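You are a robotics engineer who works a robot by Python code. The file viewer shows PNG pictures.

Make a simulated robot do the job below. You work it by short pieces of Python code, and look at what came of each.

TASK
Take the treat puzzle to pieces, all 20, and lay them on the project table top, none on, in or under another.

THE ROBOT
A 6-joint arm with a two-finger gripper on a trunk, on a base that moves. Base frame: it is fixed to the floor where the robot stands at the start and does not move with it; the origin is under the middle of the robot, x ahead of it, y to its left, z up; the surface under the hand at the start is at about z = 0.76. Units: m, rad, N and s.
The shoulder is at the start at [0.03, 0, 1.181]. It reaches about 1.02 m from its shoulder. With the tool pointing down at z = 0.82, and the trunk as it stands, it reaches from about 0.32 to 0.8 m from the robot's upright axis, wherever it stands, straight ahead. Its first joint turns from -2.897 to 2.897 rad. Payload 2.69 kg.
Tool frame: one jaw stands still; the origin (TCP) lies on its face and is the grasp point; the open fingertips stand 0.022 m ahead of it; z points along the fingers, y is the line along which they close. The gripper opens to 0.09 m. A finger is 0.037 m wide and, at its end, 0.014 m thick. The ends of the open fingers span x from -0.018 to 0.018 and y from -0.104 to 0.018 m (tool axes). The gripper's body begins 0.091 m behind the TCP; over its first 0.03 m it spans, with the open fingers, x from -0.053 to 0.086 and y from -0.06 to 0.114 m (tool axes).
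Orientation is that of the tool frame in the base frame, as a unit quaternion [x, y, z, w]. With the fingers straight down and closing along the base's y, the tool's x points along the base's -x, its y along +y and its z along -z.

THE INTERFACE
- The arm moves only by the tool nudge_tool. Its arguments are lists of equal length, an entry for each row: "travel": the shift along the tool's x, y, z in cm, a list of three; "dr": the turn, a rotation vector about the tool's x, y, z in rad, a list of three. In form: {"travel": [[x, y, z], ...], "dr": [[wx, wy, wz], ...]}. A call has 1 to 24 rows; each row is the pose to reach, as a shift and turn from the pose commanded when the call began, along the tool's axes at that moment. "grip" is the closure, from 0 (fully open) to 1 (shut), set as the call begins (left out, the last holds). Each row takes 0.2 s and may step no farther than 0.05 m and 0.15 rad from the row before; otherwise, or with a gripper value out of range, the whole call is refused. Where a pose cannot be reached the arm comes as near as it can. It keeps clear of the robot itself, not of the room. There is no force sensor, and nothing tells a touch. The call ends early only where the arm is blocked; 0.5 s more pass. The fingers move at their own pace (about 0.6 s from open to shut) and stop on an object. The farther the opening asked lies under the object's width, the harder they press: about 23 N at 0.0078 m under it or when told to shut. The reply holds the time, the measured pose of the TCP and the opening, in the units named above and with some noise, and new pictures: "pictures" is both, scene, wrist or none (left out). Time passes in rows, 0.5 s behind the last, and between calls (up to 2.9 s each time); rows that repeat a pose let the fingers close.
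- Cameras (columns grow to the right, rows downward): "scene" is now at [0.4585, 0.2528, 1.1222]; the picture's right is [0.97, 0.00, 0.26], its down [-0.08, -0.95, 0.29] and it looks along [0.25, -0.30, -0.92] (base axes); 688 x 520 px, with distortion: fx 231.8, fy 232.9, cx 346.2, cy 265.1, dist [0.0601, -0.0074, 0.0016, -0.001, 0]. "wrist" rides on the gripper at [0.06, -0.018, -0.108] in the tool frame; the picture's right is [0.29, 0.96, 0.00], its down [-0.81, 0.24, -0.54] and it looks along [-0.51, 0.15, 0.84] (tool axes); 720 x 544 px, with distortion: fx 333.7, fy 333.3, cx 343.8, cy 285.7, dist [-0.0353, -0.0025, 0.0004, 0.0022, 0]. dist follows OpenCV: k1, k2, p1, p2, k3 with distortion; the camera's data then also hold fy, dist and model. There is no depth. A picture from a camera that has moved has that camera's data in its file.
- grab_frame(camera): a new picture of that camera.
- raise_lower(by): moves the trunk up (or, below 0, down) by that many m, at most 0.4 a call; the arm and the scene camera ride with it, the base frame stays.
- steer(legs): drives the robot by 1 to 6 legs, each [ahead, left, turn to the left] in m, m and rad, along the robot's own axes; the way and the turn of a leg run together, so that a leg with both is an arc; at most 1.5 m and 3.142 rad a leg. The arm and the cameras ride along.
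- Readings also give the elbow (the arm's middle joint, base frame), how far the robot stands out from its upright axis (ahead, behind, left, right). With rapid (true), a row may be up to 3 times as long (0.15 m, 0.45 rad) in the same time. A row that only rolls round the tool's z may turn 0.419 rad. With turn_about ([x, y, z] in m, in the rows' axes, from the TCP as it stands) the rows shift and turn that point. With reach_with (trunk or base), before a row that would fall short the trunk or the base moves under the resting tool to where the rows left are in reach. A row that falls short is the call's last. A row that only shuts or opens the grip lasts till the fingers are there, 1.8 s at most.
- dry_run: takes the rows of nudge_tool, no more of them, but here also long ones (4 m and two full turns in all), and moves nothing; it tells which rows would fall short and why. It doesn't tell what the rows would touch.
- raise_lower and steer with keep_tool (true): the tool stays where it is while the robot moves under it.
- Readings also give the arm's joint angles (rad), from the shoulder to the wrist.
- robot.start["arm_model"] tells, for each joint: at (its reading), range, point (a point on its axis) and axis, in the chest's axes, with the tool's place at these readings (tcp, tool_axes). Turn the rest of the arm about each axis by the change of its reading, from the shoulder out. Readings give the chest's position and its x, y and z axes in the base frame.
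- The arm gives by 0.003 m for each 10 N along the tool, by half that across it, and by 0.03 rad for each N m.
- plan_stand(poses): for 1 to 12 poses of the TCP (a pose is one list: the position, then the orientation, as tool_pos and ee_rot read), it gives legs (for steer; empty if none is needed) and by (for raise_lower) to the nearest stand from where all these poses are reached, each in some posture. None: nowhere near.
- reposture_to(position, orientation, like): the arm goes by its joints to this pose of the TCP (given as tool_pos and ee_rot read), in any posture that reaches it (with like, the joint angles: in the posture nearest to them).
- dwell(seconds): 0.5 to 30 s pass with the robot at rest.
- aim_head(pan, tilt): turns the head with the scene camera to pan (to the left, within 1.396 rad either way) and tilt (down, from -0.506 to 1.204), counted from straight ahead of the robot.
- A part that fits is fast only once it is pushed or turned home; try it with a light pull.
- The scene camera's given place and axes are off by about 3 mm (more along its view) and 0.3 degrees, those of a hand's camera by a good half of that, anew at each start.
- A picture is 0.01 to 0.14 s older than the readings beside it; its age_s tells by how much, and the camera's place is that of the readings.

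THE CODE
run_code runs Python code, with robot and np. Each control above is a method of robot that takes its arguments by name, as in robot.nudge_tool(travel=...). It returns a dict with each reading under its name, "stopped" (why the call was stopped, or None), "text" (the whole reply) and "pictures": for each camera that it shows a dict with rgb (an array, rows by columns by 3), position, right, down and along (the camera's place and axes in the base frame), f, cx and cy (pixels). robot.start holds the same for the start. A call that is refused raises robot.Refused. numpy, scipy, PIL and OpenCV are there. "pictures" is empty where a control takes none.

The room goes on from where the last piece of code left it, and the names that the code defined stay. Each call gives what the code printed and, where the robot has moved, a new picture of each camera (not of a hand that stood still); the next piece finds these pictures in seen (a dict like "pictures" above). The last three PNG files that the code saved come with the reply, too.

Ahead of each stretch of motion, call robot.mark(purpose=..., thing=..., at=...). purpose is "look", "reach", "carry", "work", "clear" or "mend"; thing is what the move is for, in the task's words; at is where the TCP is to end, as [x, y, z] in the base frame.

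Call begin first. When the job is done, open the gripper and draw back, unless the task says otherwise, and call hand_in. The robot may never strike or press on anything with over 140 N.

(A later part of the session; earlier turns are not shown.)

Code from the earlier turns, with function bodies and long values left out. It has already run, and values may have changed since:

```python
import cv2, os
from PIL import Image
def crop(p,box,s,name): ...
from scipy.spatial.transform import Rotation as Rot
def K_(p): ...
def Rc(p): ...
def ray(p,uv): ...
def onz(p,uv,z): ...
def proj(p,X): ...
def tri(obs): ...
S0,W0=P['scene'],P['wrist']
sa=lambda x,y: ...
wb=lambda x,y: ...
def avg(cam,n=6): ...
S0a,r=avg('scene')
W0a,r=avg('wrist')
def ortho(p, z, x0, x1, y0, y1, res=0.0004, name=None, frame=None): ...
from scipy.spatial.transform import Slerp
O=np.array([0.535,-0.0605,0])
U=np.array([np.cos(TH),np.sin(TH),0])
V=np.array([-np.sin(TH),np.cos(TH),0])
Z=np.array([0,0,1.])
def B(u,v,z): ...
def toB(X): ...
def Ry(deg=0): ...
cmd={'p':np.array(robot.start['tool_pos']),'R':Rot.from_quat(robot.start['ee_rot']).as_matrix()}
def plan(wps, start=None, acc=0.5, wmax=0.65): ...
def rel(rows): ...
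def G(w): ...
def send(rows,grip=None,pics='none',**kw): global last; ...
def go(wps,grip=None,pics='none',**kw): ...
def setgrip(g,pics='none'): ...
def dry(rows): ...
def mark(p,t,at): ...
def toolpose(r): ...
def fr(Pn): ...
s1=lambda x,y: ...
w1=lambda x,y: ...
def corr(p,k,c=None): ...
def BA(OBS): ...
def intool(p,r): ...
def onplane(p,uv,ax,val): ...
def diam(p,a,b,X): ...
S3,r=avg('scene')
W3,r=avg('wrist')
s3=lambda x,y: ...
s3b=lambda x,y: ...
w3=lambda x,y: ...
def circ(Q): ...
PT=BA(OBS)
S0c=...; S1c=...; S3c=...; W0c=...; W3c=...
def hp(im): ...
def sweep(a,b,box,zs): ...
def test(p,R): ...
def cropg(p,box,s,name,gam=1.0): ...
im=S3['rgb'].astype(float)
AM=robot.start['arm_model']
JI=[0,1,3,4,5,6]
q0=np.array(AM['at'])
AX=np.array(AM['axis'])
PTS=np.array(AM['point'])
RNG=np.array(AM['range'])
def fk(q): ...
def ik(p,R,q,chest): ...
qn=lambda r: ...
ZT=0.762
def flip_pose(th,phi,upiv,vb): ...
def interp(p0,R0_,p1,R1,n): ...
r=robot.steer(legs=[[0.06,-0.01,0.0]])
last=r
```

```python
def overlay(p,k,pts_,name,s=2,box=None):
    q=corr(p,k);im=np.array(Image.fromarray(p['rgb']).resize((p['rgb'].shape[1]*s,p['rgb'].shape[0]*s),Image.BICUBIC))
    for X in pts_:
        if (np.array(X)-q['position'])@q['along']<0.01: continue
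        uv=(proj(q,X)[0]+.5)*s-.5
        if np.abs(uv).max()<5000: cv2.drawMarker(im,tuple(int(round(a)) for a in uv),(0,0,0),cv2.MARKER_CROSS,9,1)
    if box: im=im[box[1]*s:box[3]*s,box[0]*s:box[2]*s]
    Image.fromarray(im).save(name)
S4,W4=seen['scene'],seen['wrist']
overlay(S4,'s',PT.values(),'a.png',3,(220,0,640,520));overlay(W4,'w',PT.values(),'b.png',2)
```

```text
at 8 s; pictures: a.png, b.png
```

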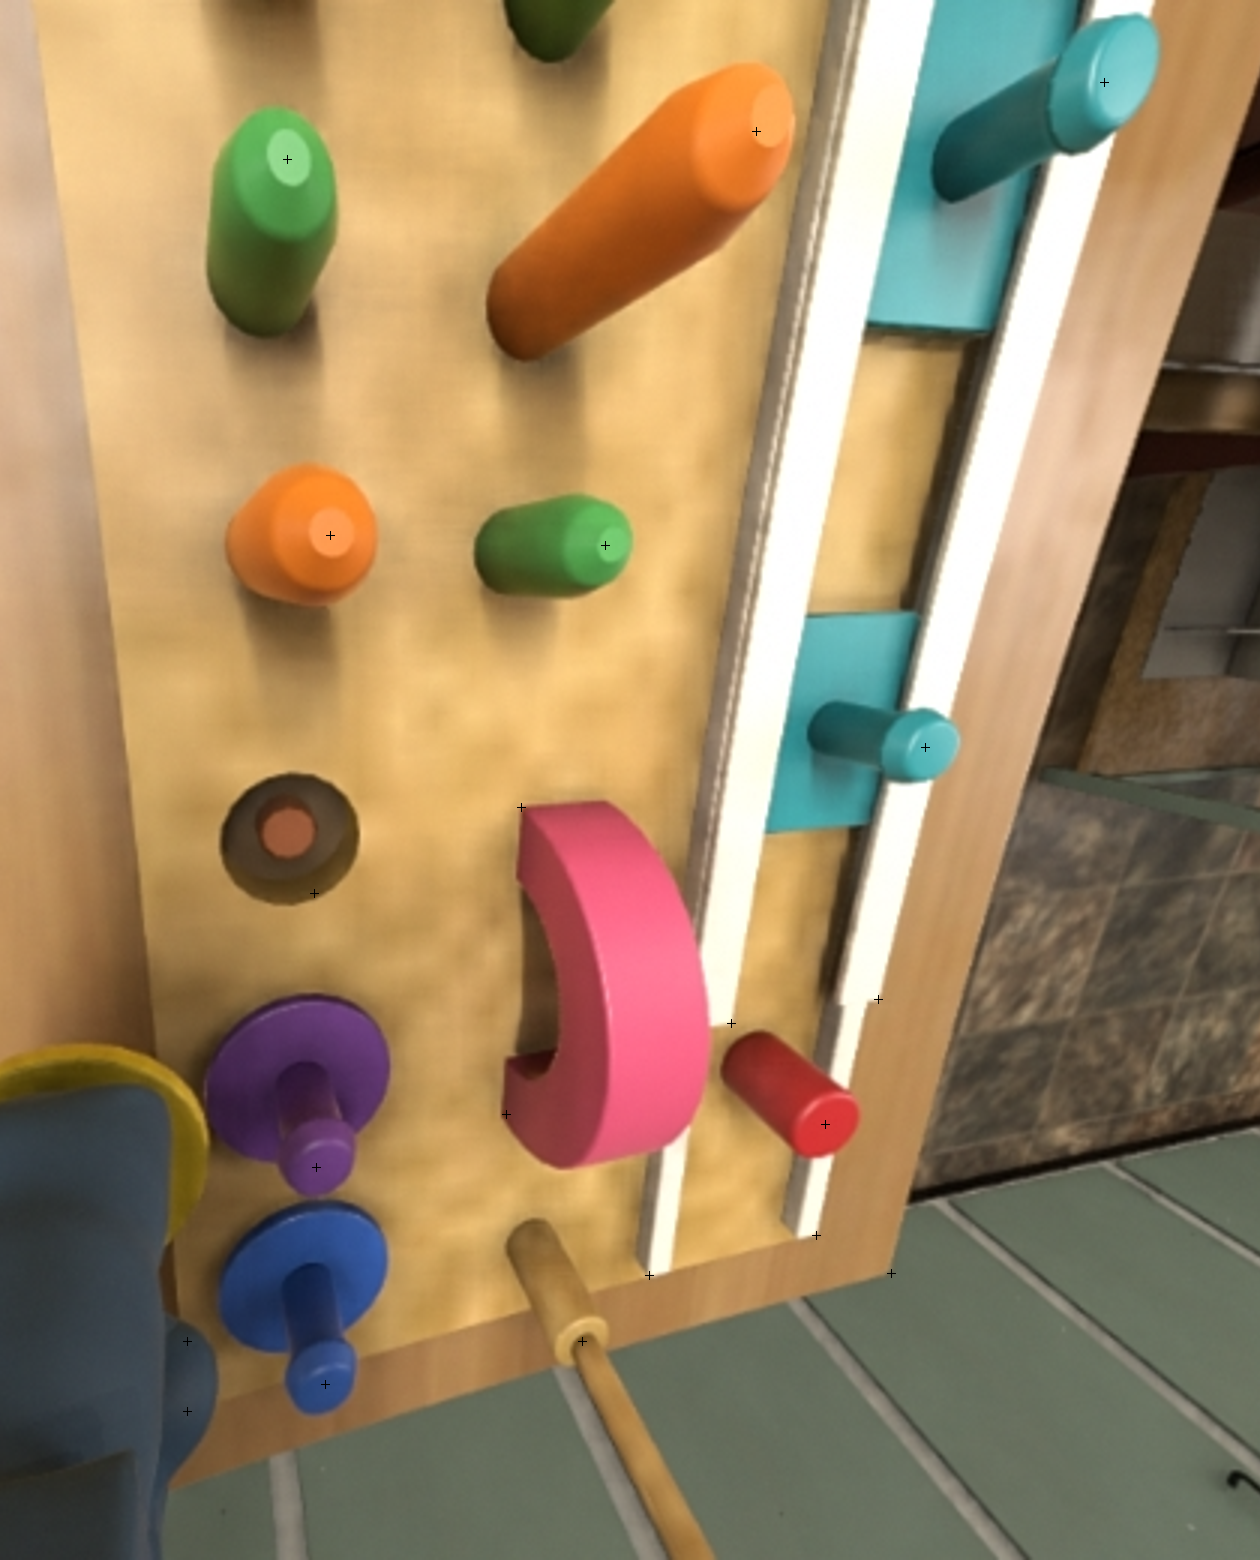

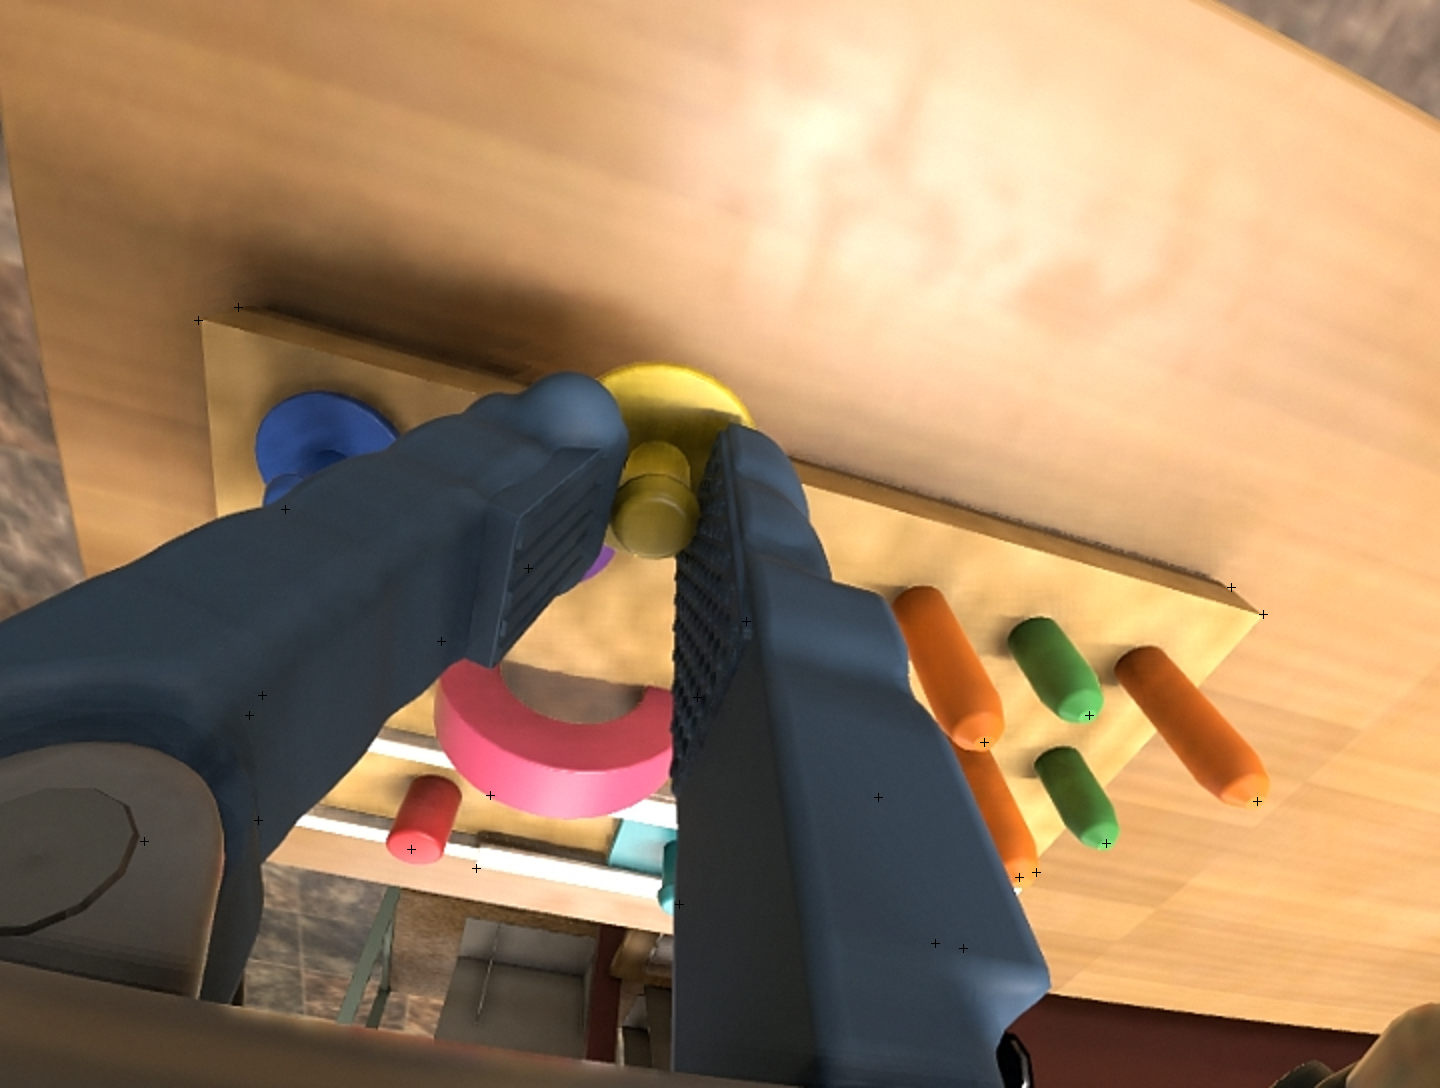

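```python
cmd['p']=np.array(last['tool_pos'])-np.array([-0.001,-0.001,0.003]);cmd['R']=Rot.from_rotvec([0,0,-0.003]).as_matrix()@cmd['R']
d=B(0.254,0.135+0.008,0.797)
r=go([(B(0.02,0.135,0.888),Ry(0),0.2,0.03),(d+Z*0.091,None,0.23,0.04),(d+Z*0.015,None,0.15,0.0),(d,None,0.04)])
```

```text
t 10.7 rows 12 B [0.2543 0.1414 0.7991] err mm [ 0.  -1.7  2.1] rot [-0.004 -0.002  0.002] w 0.0159 stop None
at 11 s; pictures: scene, wrist
```

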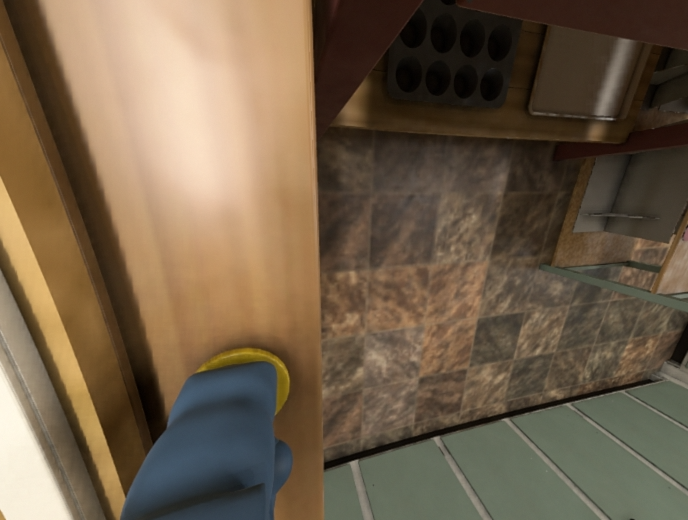

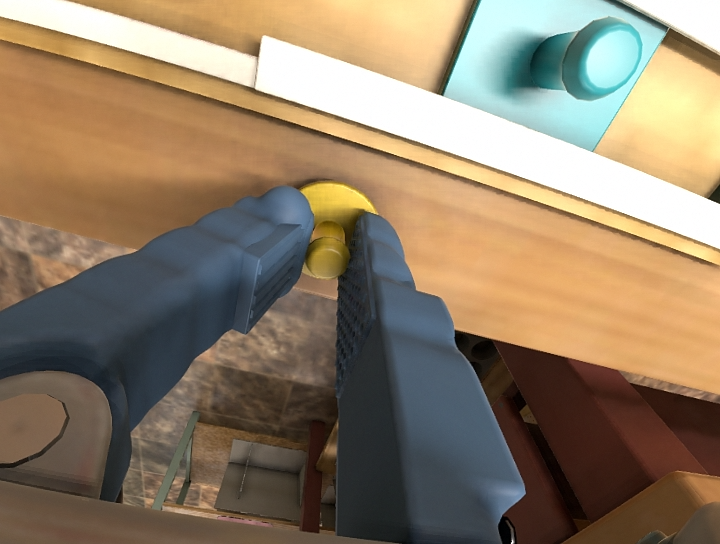

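```python
Wa=seen['wrist']
mark('clear','yellow lid',cmd['p']+Z*0.05)
r=send([(cmd['p']-Z*0.0025,cmd['R']),(cmd['p']-Z*0.0025+V*0.001,cmd['R'])],grip=G(0.062),pics='wrist')
Wb=r['pictures']['wrist']
a=Image.fromarray(np.hstack([Wa['rgb'][160:300,270:400],Wb['rgb'][160:300,270:400]]));a.resize((a.width*6,a.height*6),Image.BICUBIC).save('a.png')
print(tri([(S0c,sa(415,997)),(W0c,wb(126,603))]))
```

```text
t 11.6 rows 2 B [0.2548 0.1426 0.7971] err mm [ 0.6 -1.6  2.6] rot [-0.004 -0.002  0.002] w 0.0616 stop None
(array([ 0.6403, -0.0489,  0.8953]), [0.1, 0.1])
at 12 s; pictures: scene, wrist, a.png
```

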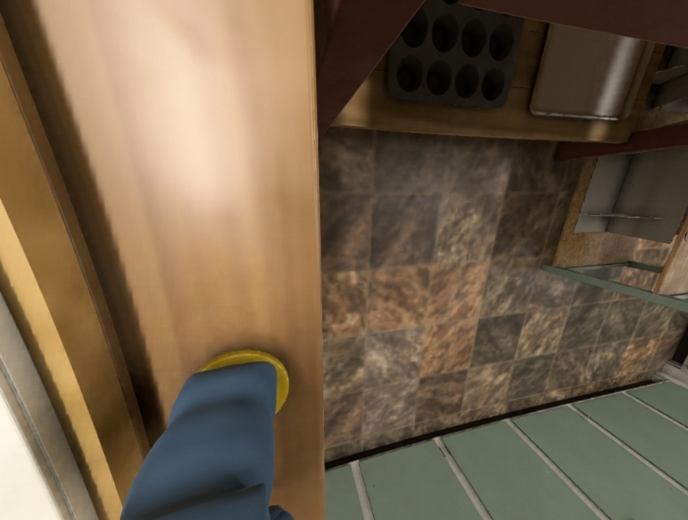

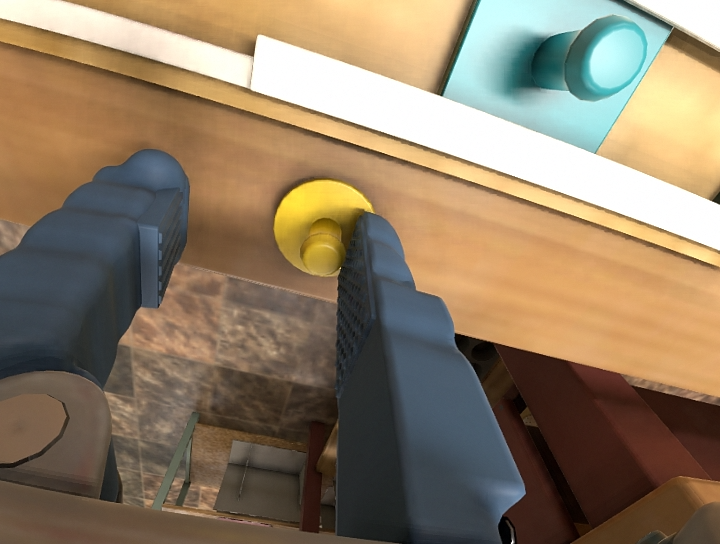

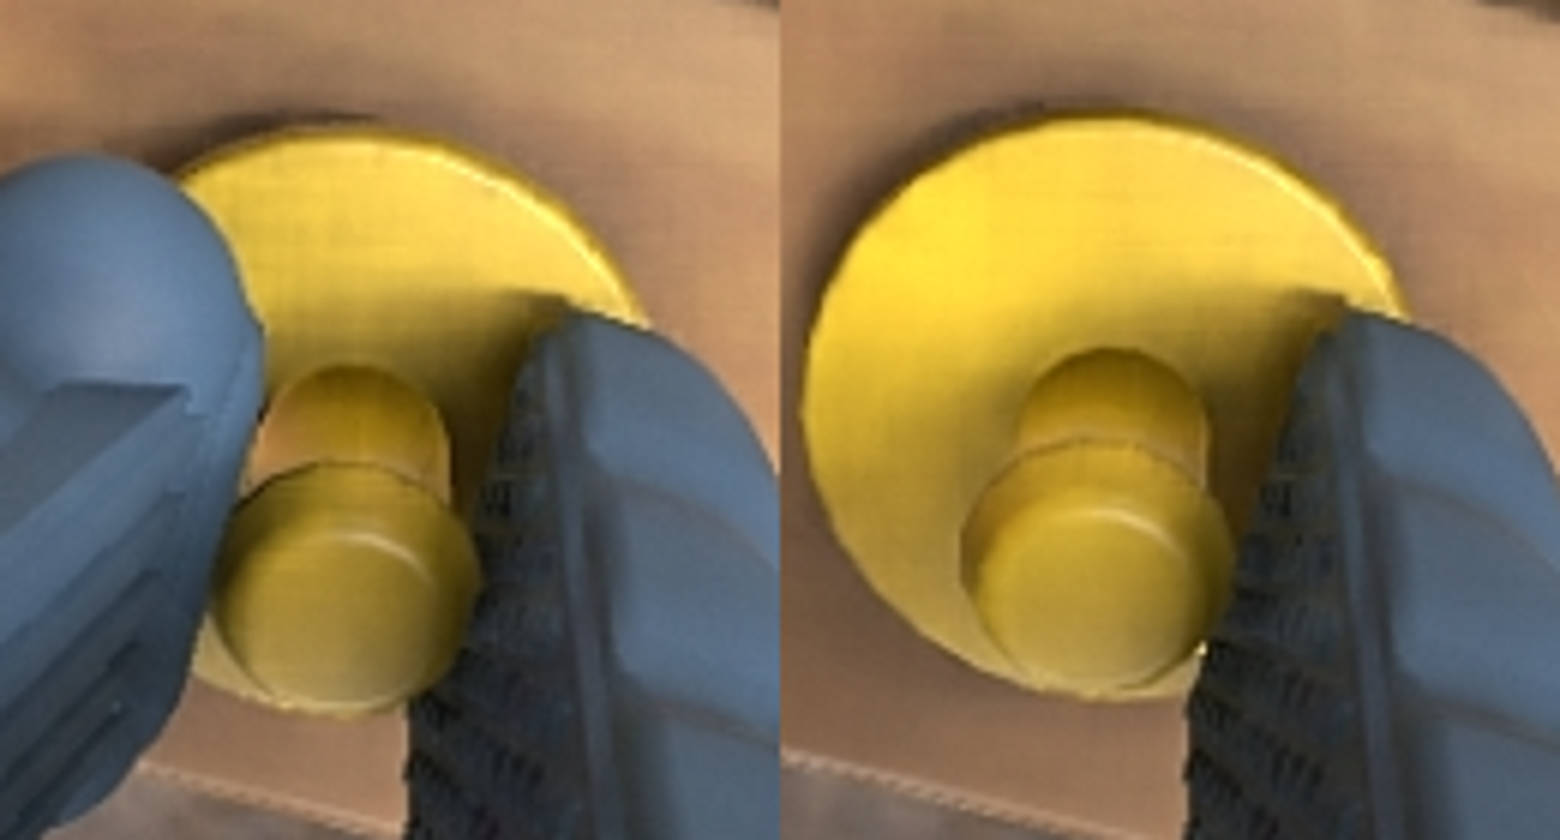

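```python
def boxpts(x,y,z,st=0.006):
    g=[np.linspace(a,b,max(2,int(np.ceil((b-a)/st))+1)) for a,b in (x,y,z)]
    Q=np.stack(np.meshgrid(*g,indexing='ij'),-1);m=np.ones(Q.shape[:3],bool);m[1:-1,1:-1,1:-1]=False;return Q[m]
def hand(w):
    H={'fix':np.vstack([boxpts((-.018,.018),(0,.018),(-.027,.022)),boxpts((-.019,.019),(0,.026),(-.091,-.027))]),
       'body':boxpts((-.053,.086),(-.06,.114),(-.121,-.091),0.01),
       'scam':boxpts((-.045,-.003),(.065,.107),(-.1,-.066),0.01)}
    m=[]
    for s in np.linspace(0,1,18):
        yc=(-w-0.008)*(1-s)+(-0.04)*s;zc=0.018*(1-s)-0.09*s;t=0.008+0.016*min(1,s*2.5)
        m.append(boxpts((-.018,.018),(yc-t,yc+0.008+0.008*s),(zc-.005,zc+.005),0.008))
    H['mov']=np.vstack(m)
    a=np.linspace(0,2*np.pi,20);H['wrist']=np.array([[.055*np.cos(t),.055*np.sin(t),z] for t in a for z in np.linspace(-.3,-.12,12)])
    return H
OB={'table':('b',(-0.14,0.298),(-0.071,0.94),(0.72,ZT)),'board':('b',(0.002,0.21),(-0.001,0.337),(ZT,0.7865)),
 'railN':('b',(0.141,0.155),(0.008,0.333),(0.786,0.798)),'railF':('b',(0.19,0.207),(0.008,0.333),(0.786,0.798)),
 'arch':('b',(0.092,0.118),(0.071,0.163),(0.786,0.833)),'pom':('c',0.102,0.029,0.021,0.875,0.917),'stick':('c',0.104,0.028,0.008,0.786,0.88),
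 'yel':('c',0.254,0.133,0.009,ZT,0.793)}
for n in ('o1','o2','o3','g1','g2','g3','blue','pur','red','sl1','sl2'):
    b=toB(PT[n]);OB[n]=('c',b[0],b[1],0.009,0.786,b[2]+0.001)
def sd(Q,o):
    if o[0]=='b':
        lo=np.array([o[1][0],o[2][0],o[3][0]]);hi=np.array([o[1][1],o[2][1],o[3][1]]);d=np.maximum(lo-Q,Q-hi)
    else: d=np.stack([np.hypot(Q[:,0]-o[1],Q[:,1]-o[2])-o[3],np.maximum(o[4]-Q[:,2],Q[:,2]-o[5])],1)
    return (np.linalg.norm(np.maximum(d,0),axis=1)+np.minimum(d.max(1),0)).min()
def check(rows,w,held=None,skip=(),lim=0.012,start=None):
    H=hand(w)
    if held is not None:H['held']=held
    res={};prev=start or (cmd['p'],cmd['R'])
    for i,row in enumerate(rows):
        for p,R in interp(*prev,*row,3):
            for h,Q in H.items():
                Qb=toB(Q@R.T+p)
                for n,o in OB.items():
                    if n in skip: continue
                    d=sd(Qb,o)
                    if d<lim and d<res.get((h,n),(9,))[0]: res[(h,n)]=(round(float(d),4),i)
        prev=row
    print('rows',len(rows),'close:',res);return res
def tiltU(R,deg): return Rot.from_rotvec(U*np.radians(deg)).as_matrix()@R
Rw=tiltU(Ry(-90),-50);print(toB(Rw.T+O))
pom=B(0.1018,0.029,0.8953)
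gw=pom-Rw@np.array([-0.004,-0.019,0.008]);pre=gw-Rw[:,2]*0.06+U*0.008
p=cmd['p'].copy()
rows=plan([(p+Z*0.05+V*0.003,None,0.12,0.025),(pre+Z*0.01+U*0.03+V*0.01,Rot.from_rotvec(Rot.from_matrix(Rw@cmd['R'].T).as_rotvec()*0.9).as_matrix()@cmd['R'],0.2,0.03),(pre,Rw,0.15)])
check(rows,0.062);dry(rows)
```

```text
[[ 0.      0.6428 -0.766 ]
 [ 1.     -0.      0.    ]
 [-0.     -0.766  -0.6428]]
rows 18 close: {('fix', 'yel'): (0.0023, 0), ('mov', 'pom'): (0.0089, 12)}
every row is in reach
at 12 s; pictures: scene, wrist
```

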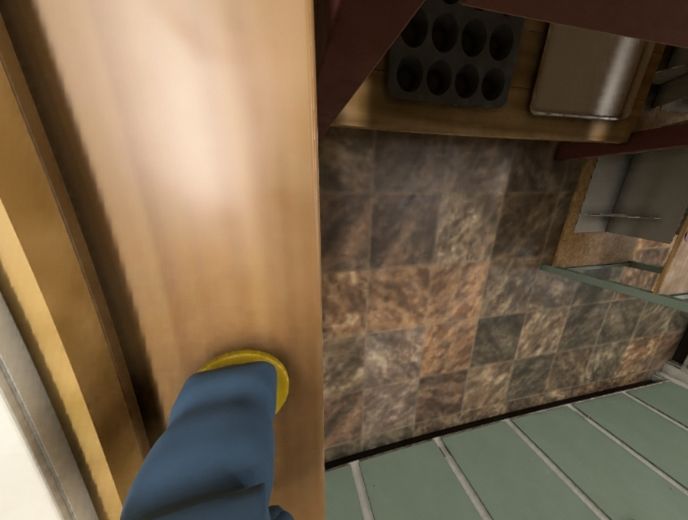

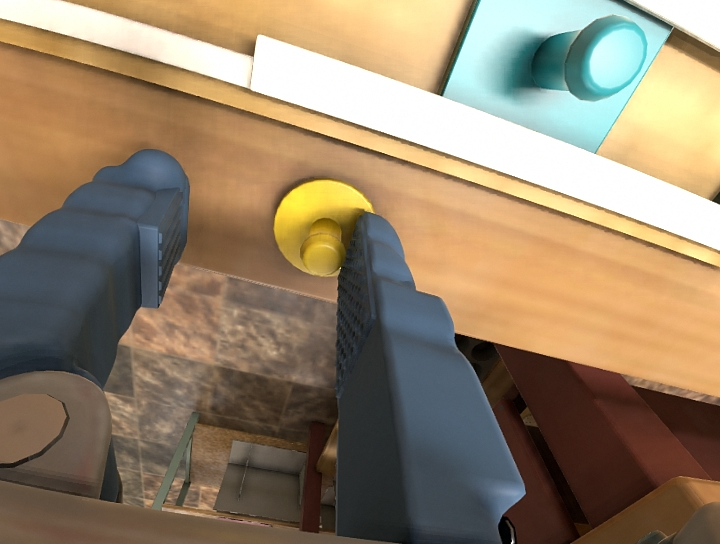

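```python
pre=gw-Rw[:,2]*0.068+U*0.008
rows=plan([(p+Z*0.05+V*0.003,None,0.12,0.025),(pre+Z*0.02+U*0.02+V*0.02,Rot.from_rotvec(Rot.from_matrix(Rw@cmd['R'].T).as_rotvec()*0.9).as_matrix()@cmd['R'],0.2,0.03),(pre,Rw,0.15)])
check(rows,0.062,lim=0.02)
mark('reach','wand',gw)
r=send(rows);print(r['joint angles'])
```

```text
rows 18 close: {('fix', 'table'): (0.0148, 0), ('fix', 'yel'): (0.0023, 0), ('mov', 'table'): (0.0138, 0), ('mov', 'pom'): (0.0199, 11)}
t 15.8 rows 18 B [0.1289 0.0894 0.9436] err mm [ 0.  -0.4  2.5] rot [-0.007 -0.004  0.007] w 0.0616 stop None
[-0.309, 1.03, 0.0, 1.398, -0.789, 1.311, 2.503]
at 16 s; pictures: scene, wrist
```

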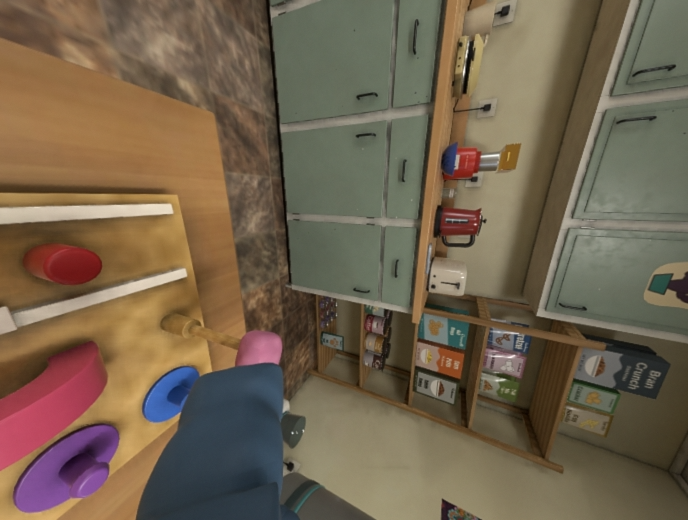

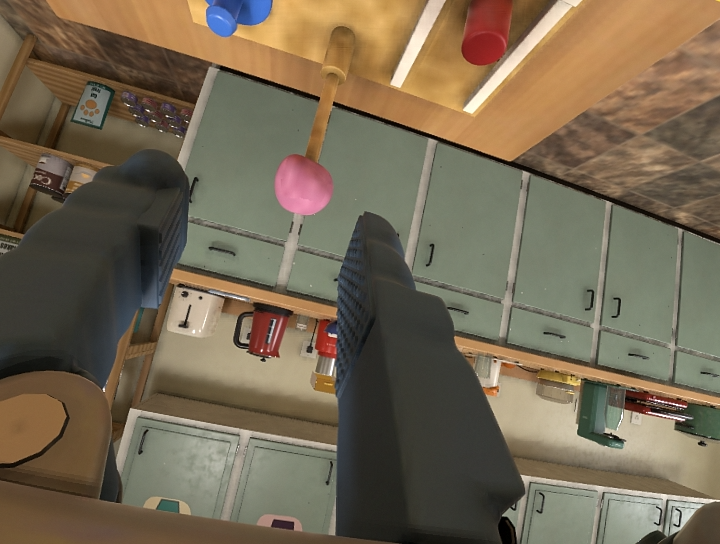

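```python
S5,W5=seen['scene'],seen['wrist'];S5c,W5c=corr(S5,'s'),corr(W5,'w')
crop(W5,(240,10,400,240),5,'a.png')
def pinkmask(p,box):
    h=cv2.cvtColor(p['rgb'],cv2.COLOR_RGB2HSV);m=(((h[...,0]>150)|(h[...,0]<2))&(h[...,1]>35)&(h[...,2]>90)).astype(np.uint8)
    mm=np.zeros_like(m);mm[box[1]:box[3],box[0]:box[2]]=m[box[1]:box[3],box[0]:box[2]]
    c=max(cv2.findContours(mm,cv2.RETR_EXTERNAL,cv2.CHAIN_APPROX_NONE)[0],key=len)[:,0];return c
c5=pinkmask(W5,(265,145,345,225));c0_=pinkmask(S0a,(405,390,445,428))
X,e=tri([(W5c,c5.mean(0)),(S0c,c0_.mean(0)),(W0c,wb(126,603))]);print(toB(X),e)
for p_,c in ((W5c,c5),(S0c,c0_)):
    d0=(X-p_['position']);n=d0/np.linalg.norm(d0)
    Q=np.array([(lambda o,d:o+d*(d0@n)/(d@n))(*ray(p_,q.astype(float))) for q in c]);Qb=toB(Q);print(Qb.min(0),Qb.max(0))
print('handle top',toB(tri([(W5c,(334,72)),(S3c,s3b(601,912)),(S1c,s1(713,1425))])[0]))
```

```text
[0.1046 0.0271 0.892 ] [1.4, 1.4, 0.7]
[0.0886 0.0217 0.8774] [0.1218 0.0332 0.9054]
[0.0897 0.0145 0.8784] [0.1188 0.0383 0.907 ]
handle top [0.1049 0.0271 0.8166]
at 16 s; pictures: a.png
```

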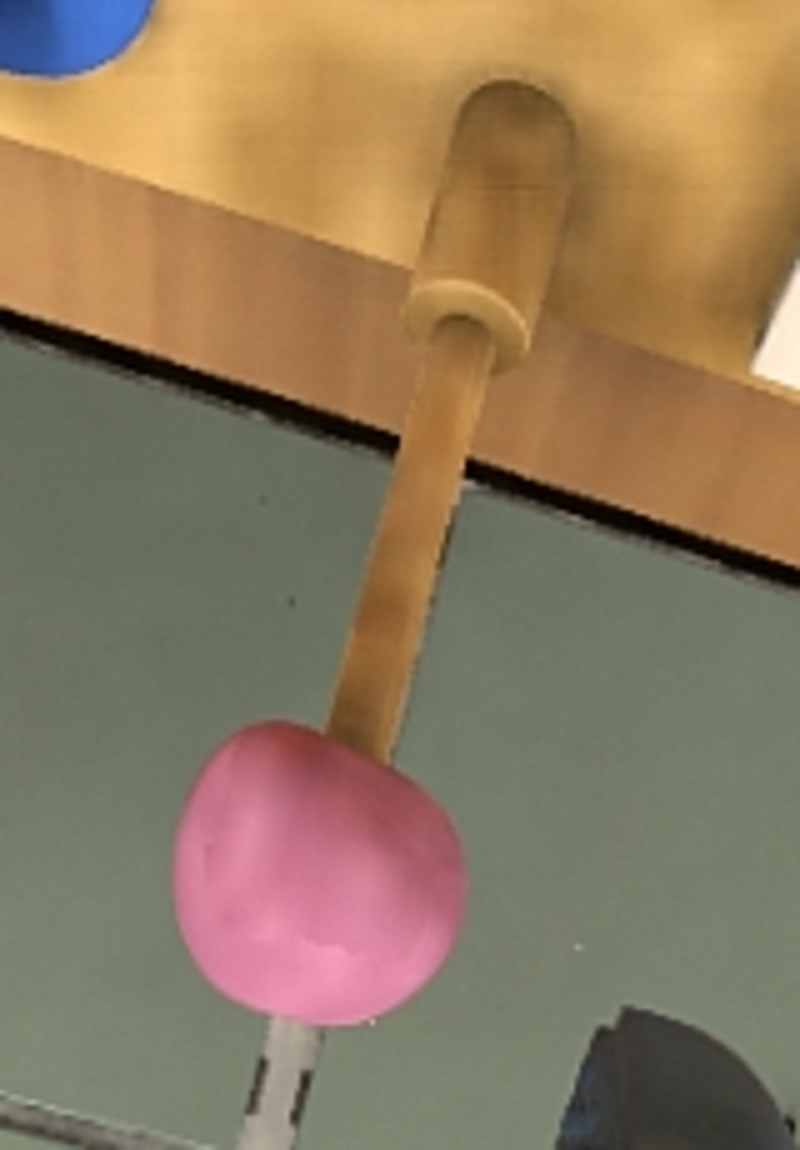

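```python
def resync(rot=False):
    cmd['p']=np.array(last['tool_pos'],float)
    if rot: cmd['R']=Rot.from_quat(last['ee_rot']).as_matrix()
resync()
pom=B(0.105,0.027,0.8925);gw=pom-Rw@np.array([-0.005,-0.0158,0.008])
go([(gw+U*0.004-Rw[:,2]*0.008,None,0.1,0.006),(gw,None,0.04)])
r=setgrip(G(0.024))
```

```text
t 17.3 rows 5 B [0.1211 0.0368 0.895 ] err mm [0.4 0.4 1.2] rot [-0.006 -0.003  0.005] w 0.0616 stop None
t 18.6 rows 1 B [0.1211 0.0368 0.8948] err mm [0.4 0.4 1. ] rot [-0.007 -0.004  0.007] w 0.0321 stop None
at 19 s; pictures: scene, wrist
```

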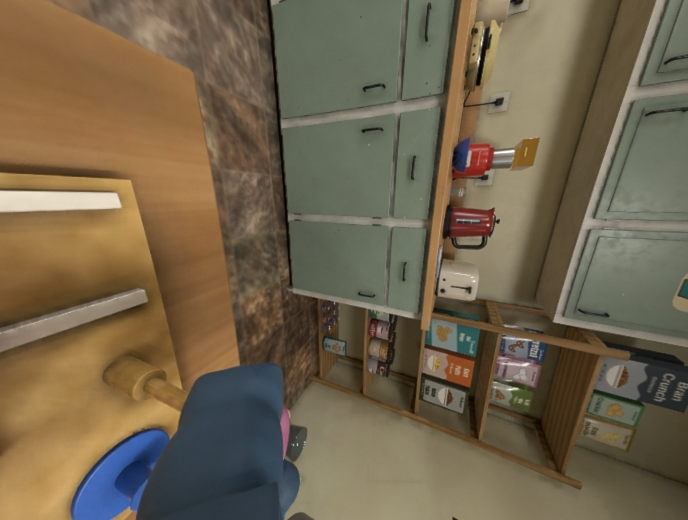

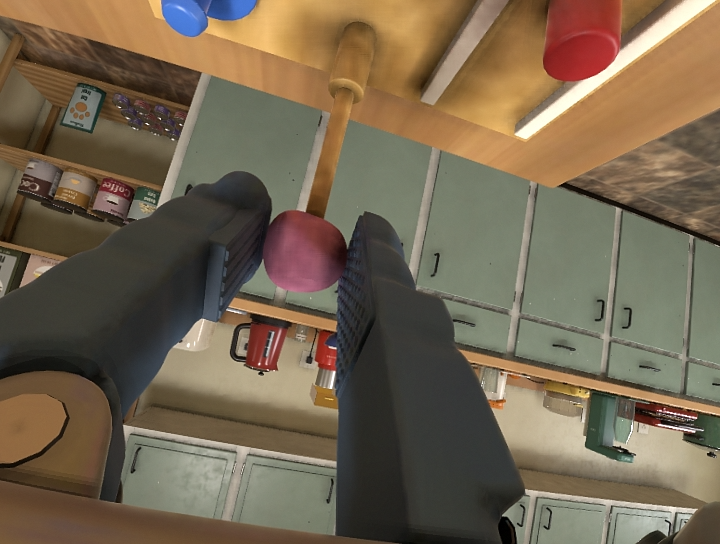

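```python
mark('work','wand',cmd['p']+Z*0.065)
r=go([(cmd['p']+Z*0.02,None,0.04),(cmd['p']+Z*0.065,None,0.12)])
```

```text
t 20.2 rows 6 B [0.121  0.0361 0.9591] err mm [ 0.2 -0.2  0.3] rot [-0.006 -0.002  0.007] w 0.0321 stop None
at 20 s; pictures: scene, wrist
```

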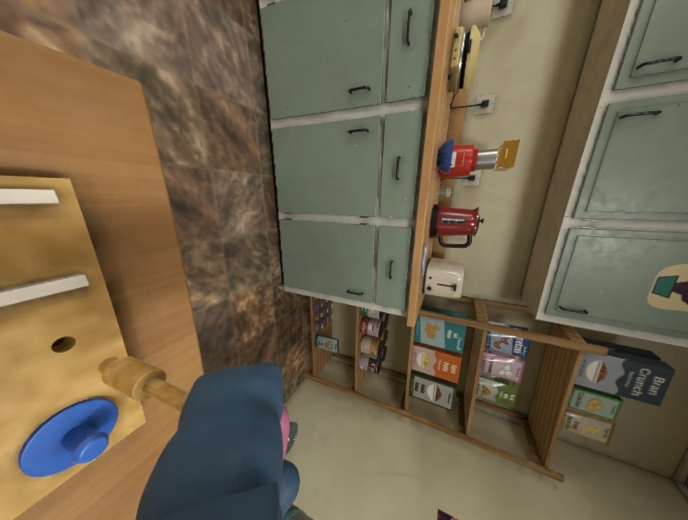

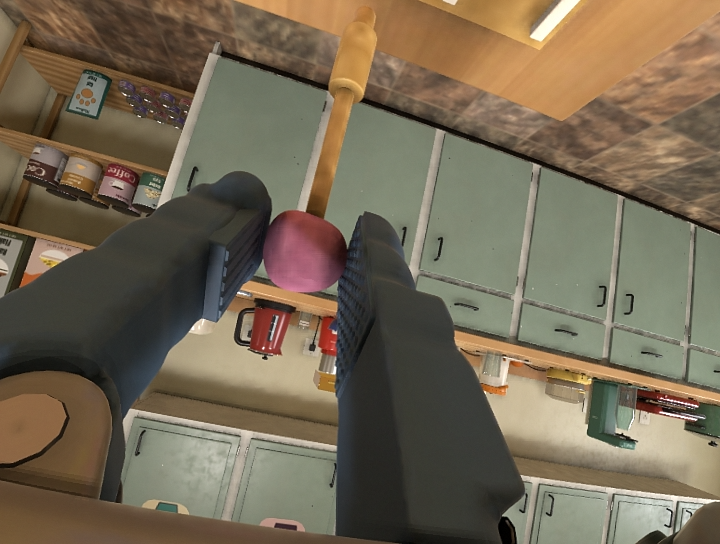

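```python
S6,W6=seen['scene'],seen['wrist'];W6c=corr(W6,'w');S6c=corr(S6,'s')
crop(W6,(310,0,410,120),8,'a.png')
pw,Rw_=toolpose(last)
o,d=ray(W6c,(366,11));tip=o+d*((pom-o)@U)/(d@U) if abs(d@U)>0.3 else None
print('tenon end',tri([(W6c,(365,12)),(S6c,(107,366))]),toB(tri([(W6c,(365,12)),(S6c,(107,366))])[0]),'hole',toB(onz(S6c,(63,344),0.7865)))
pt=np.array([-0.005,-0.0158,0.008]);dn=Rw.T@(-Z)
heldw=np.array([pt+dn*s for s in np.linspace(0,0.125,14)])
for n in('pom','stick'):OB.pop(n)
Rl=tiltU(Ry(-90),35);pl=B(0.15,0.50,ZT+0.0195)-Rl@pt
rows=plan([(cmd['p']+Z*0.04+V*0.05,tiltU(Ry(-90),-40),0.2,0.04),(pl+Z*0.10-V*0.04,tiltU(Ry(-90),30),0.23,0.06),(pl+Z*0.015,Rl,0.15),(pl,None,0.04)])
check(rows,0.032,heldw,lim=0.025);dry(rows)
```

```text
tenon end (array([ 0.6407, -0.0543,  0.8381]), [1.3, 1.3]) [0.1032 0.024  0.8381] hole [0.1039 0.0237 0.7865]
rows 18 close: {('held', 'arch'): (0.0197, 1), ('fix', 'table'): (0.0006, 17), ('mov', 'table'): (-0.0002, 17), ('held', 'table'): (0.0086, 17)}
every row is in reach
at 20 s; pictures: scene, wrist, a.png
```

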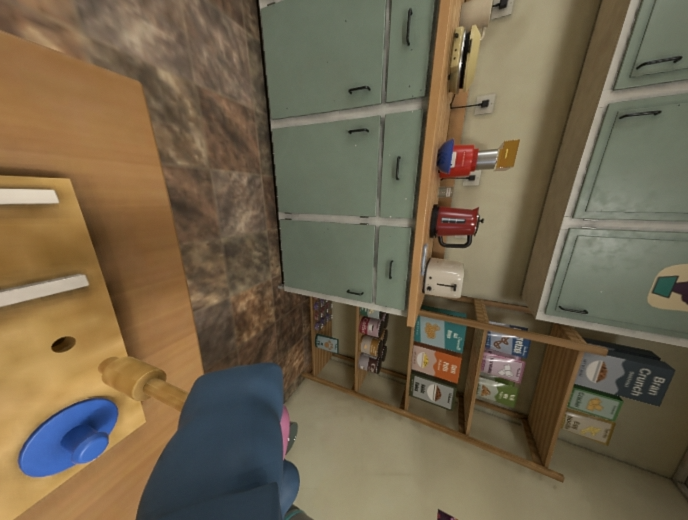

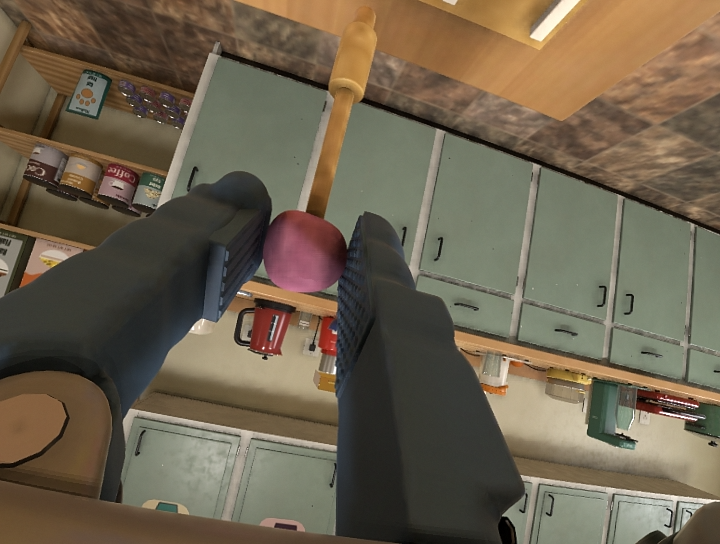

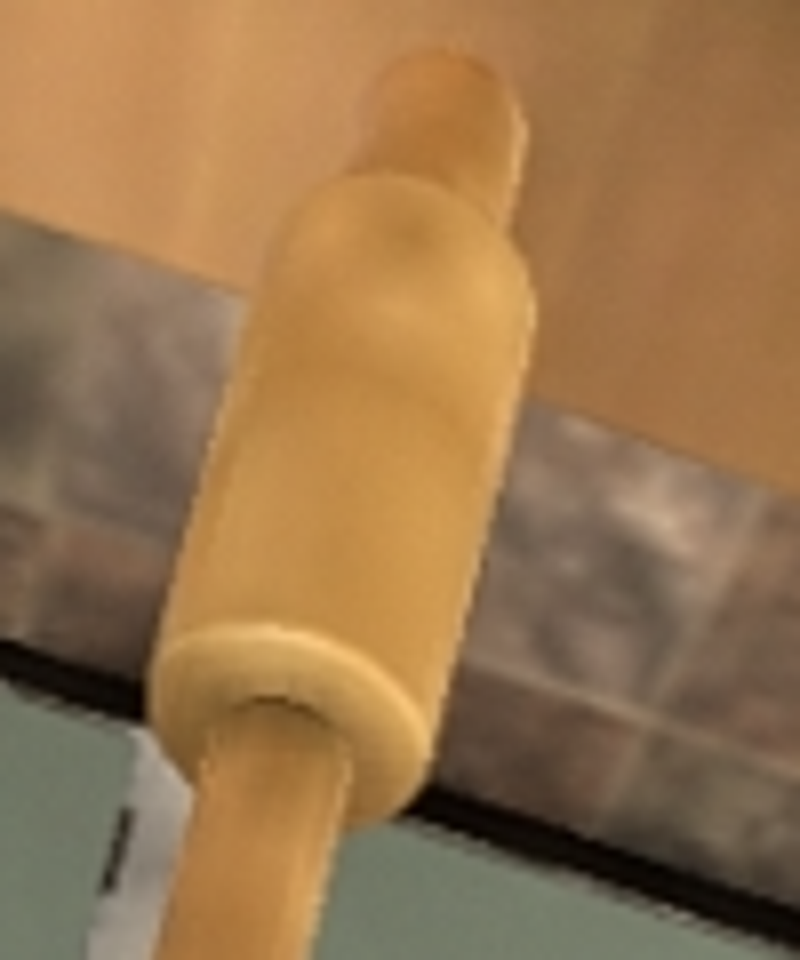

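```python
pl=B(0.15,0.50,ZT+0.0205)-Rl@pt
rows=plan([(cmd['p']+Z*0.05+V*0.04,tiltU(Ry(-90),-42),0.2,0.04),(pl+Z*0.10-V*0.04,tiltU(Ry(-90),30),0.23,0.06),(pl+Z*0.015,Rl,0.15),(pl,None,0.04)])
check(rows,0.032,heldw,lim=0.025)
mark('carry','wand',pl)
r=send(rows)
```

```text
rows 18 close: {('fix', 'table'): (0.0016, 17), ('mov', 'table'): (0.0008, 17), ('held', 'table'): (0.0096, 17)}
t 24.9 rows 18 B [0.1638 0.4997 0.7922] err mm [-2.   0.5  0.3] rot [-0.005 -0.004  0.001] w 0.0321 stop None
at 25 s; pictures: scene, wrist
```

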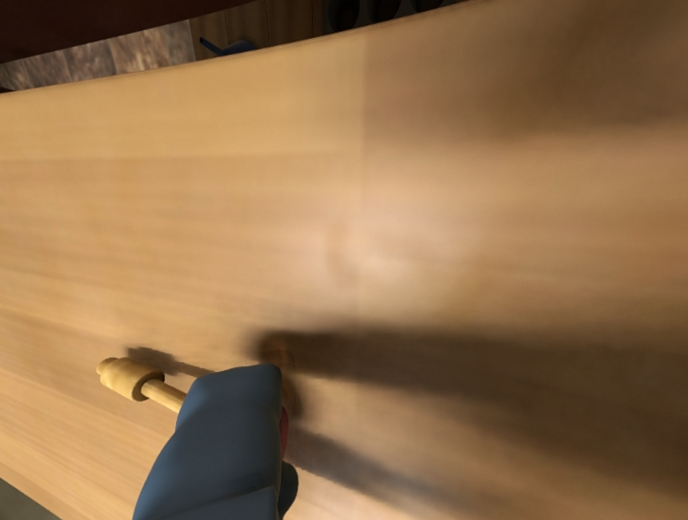

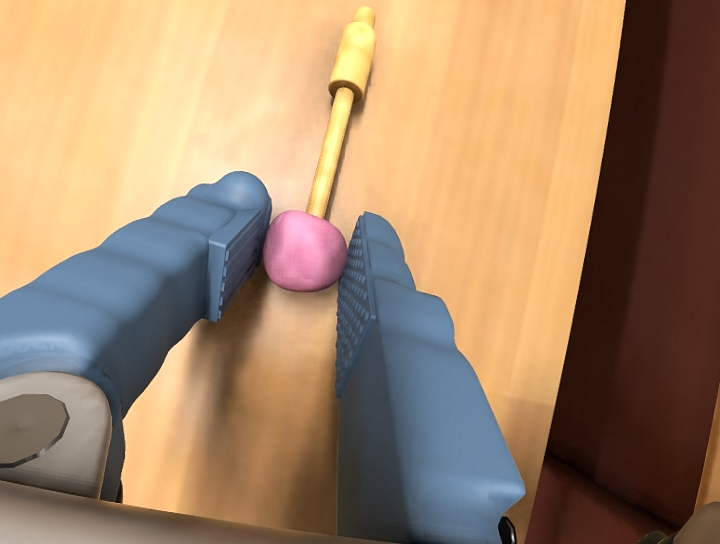

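```python
mark('clear','wand',cmd['p']+Z*0.05)
r=send([(cmd['p']-Z*0.001,cmd['R']),(cmd['p']-Z*0.001+U*0.002,cmd['R'])],grip=G(0.040),pics='wrist')
Wa=r['pictures']['wrist']
```

```text
t 26.2 rows 2 B [0.1678 0.4983 0.7902] err mm [-0.2 -1.2 -0.7] rot [-0.006 -0.003  0.002] w 0.0398 stop None
at 26 s; pictures: scene, wrist
```

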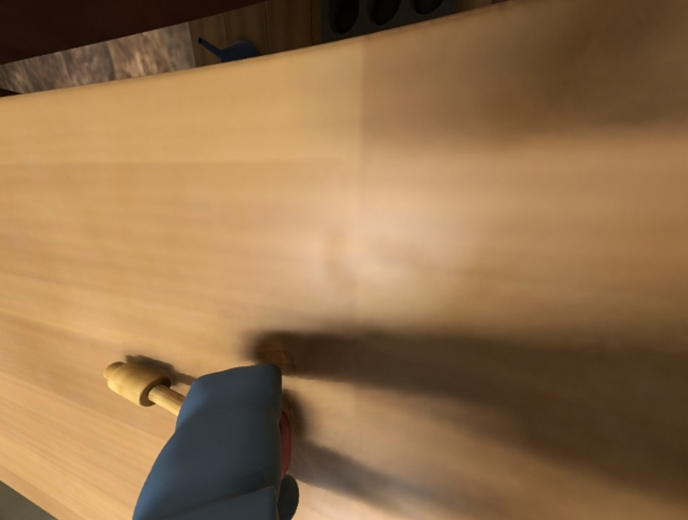

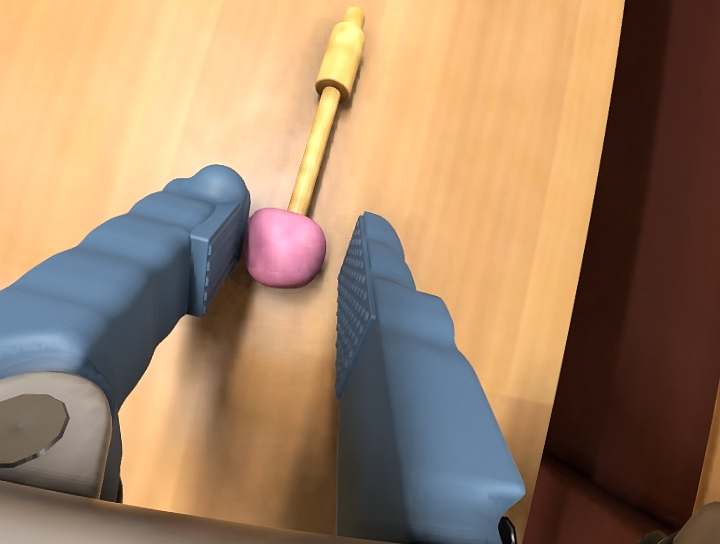

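```python
OB['wand']=('b',(0.127,0.163),(0.48,0.625),(ZT,ZT+0.033))
PEG={n:toB(PT[n]) for n in ('o1','o2','o3','g1','g2','g3')}
Rp=tiltU(Ry(-90),-45);ptp=np.array([-0.002,-0.0085,0.006])
def peg_grasp(n):
    b=PEG[n];return B(b[0],b[1],0.825 if n[0]=='o' else 0.8135)-Rp@ptp
gp=peg_grasp('o3');pre=gp-Rp[:,2]*0.045+U*0.004
p=cmd['p'].copy()
rows=plan([(p+Z*0.04-U*0.002-V*0.005,None,0.1,0.02),(pre+Z*0.03+V*0.03,tiltU(Ry(-90),-38),0.23,0.03),(pre,Rp,0.15)])
check(rows,0.04,lim=0.015)
check(plan([(gp+U*0.004-Rp[:,2]*0.008,None,0.1,0.006),(gp,None,0.04)],start=(pre,Rp)),0.04,start=(pre,Rp))
mark('reach','orange peg',gp)
r=send(rows)
```

```text
rows 15 close: {('fix', 'table'): (0.0048, 0), ('fix', 'wand'): (0.0019, 1), ('mov', 'table'): (0.004, 0), ('mov', 'wand'): (-0.0041, 0), ('fix', 'o3'): (0.011, 14)}
rows 4 close: {('fix', 'o3'): (-0.0005, 3)}
t 29.7 rows 15 B [0.0451 0.3454 0.8595] err mm [-0.2 -1.  -0.1] rot [-0.007 -0.002  0.009] w 0.0398 stop None
at 30 s; pictures: scene, wrist
```

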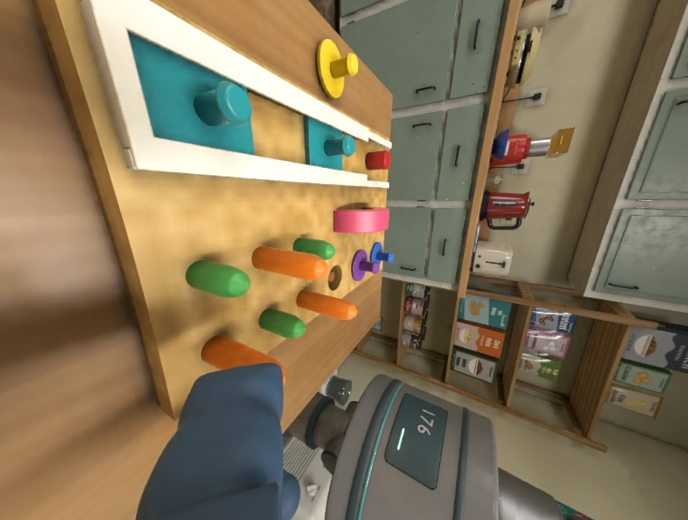

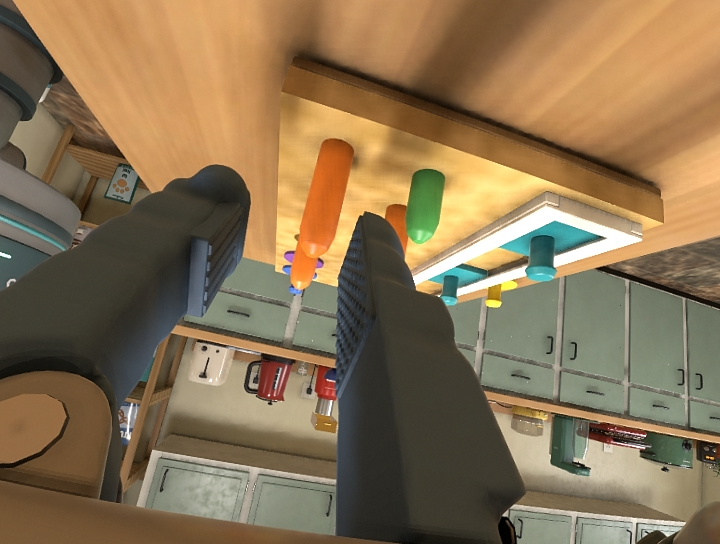

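```python
S7,W7=seen['scene'],seen['wrist'];W7c=corr(W7,'w');S7c=corr(S7,'s')
overlay(W7,'w',list(PT.values())+[B(b[0]+s*0.0085,b[1],0.7865) for b in PEG.values() for s in(-1,1)],'a.png',4,(260,40,680,320))
overlay(S7,'s',list(PT.values()),'b.png',3,(20,0,420,440))
```

```text
at 30 s; pictures: a.png, b.png
```

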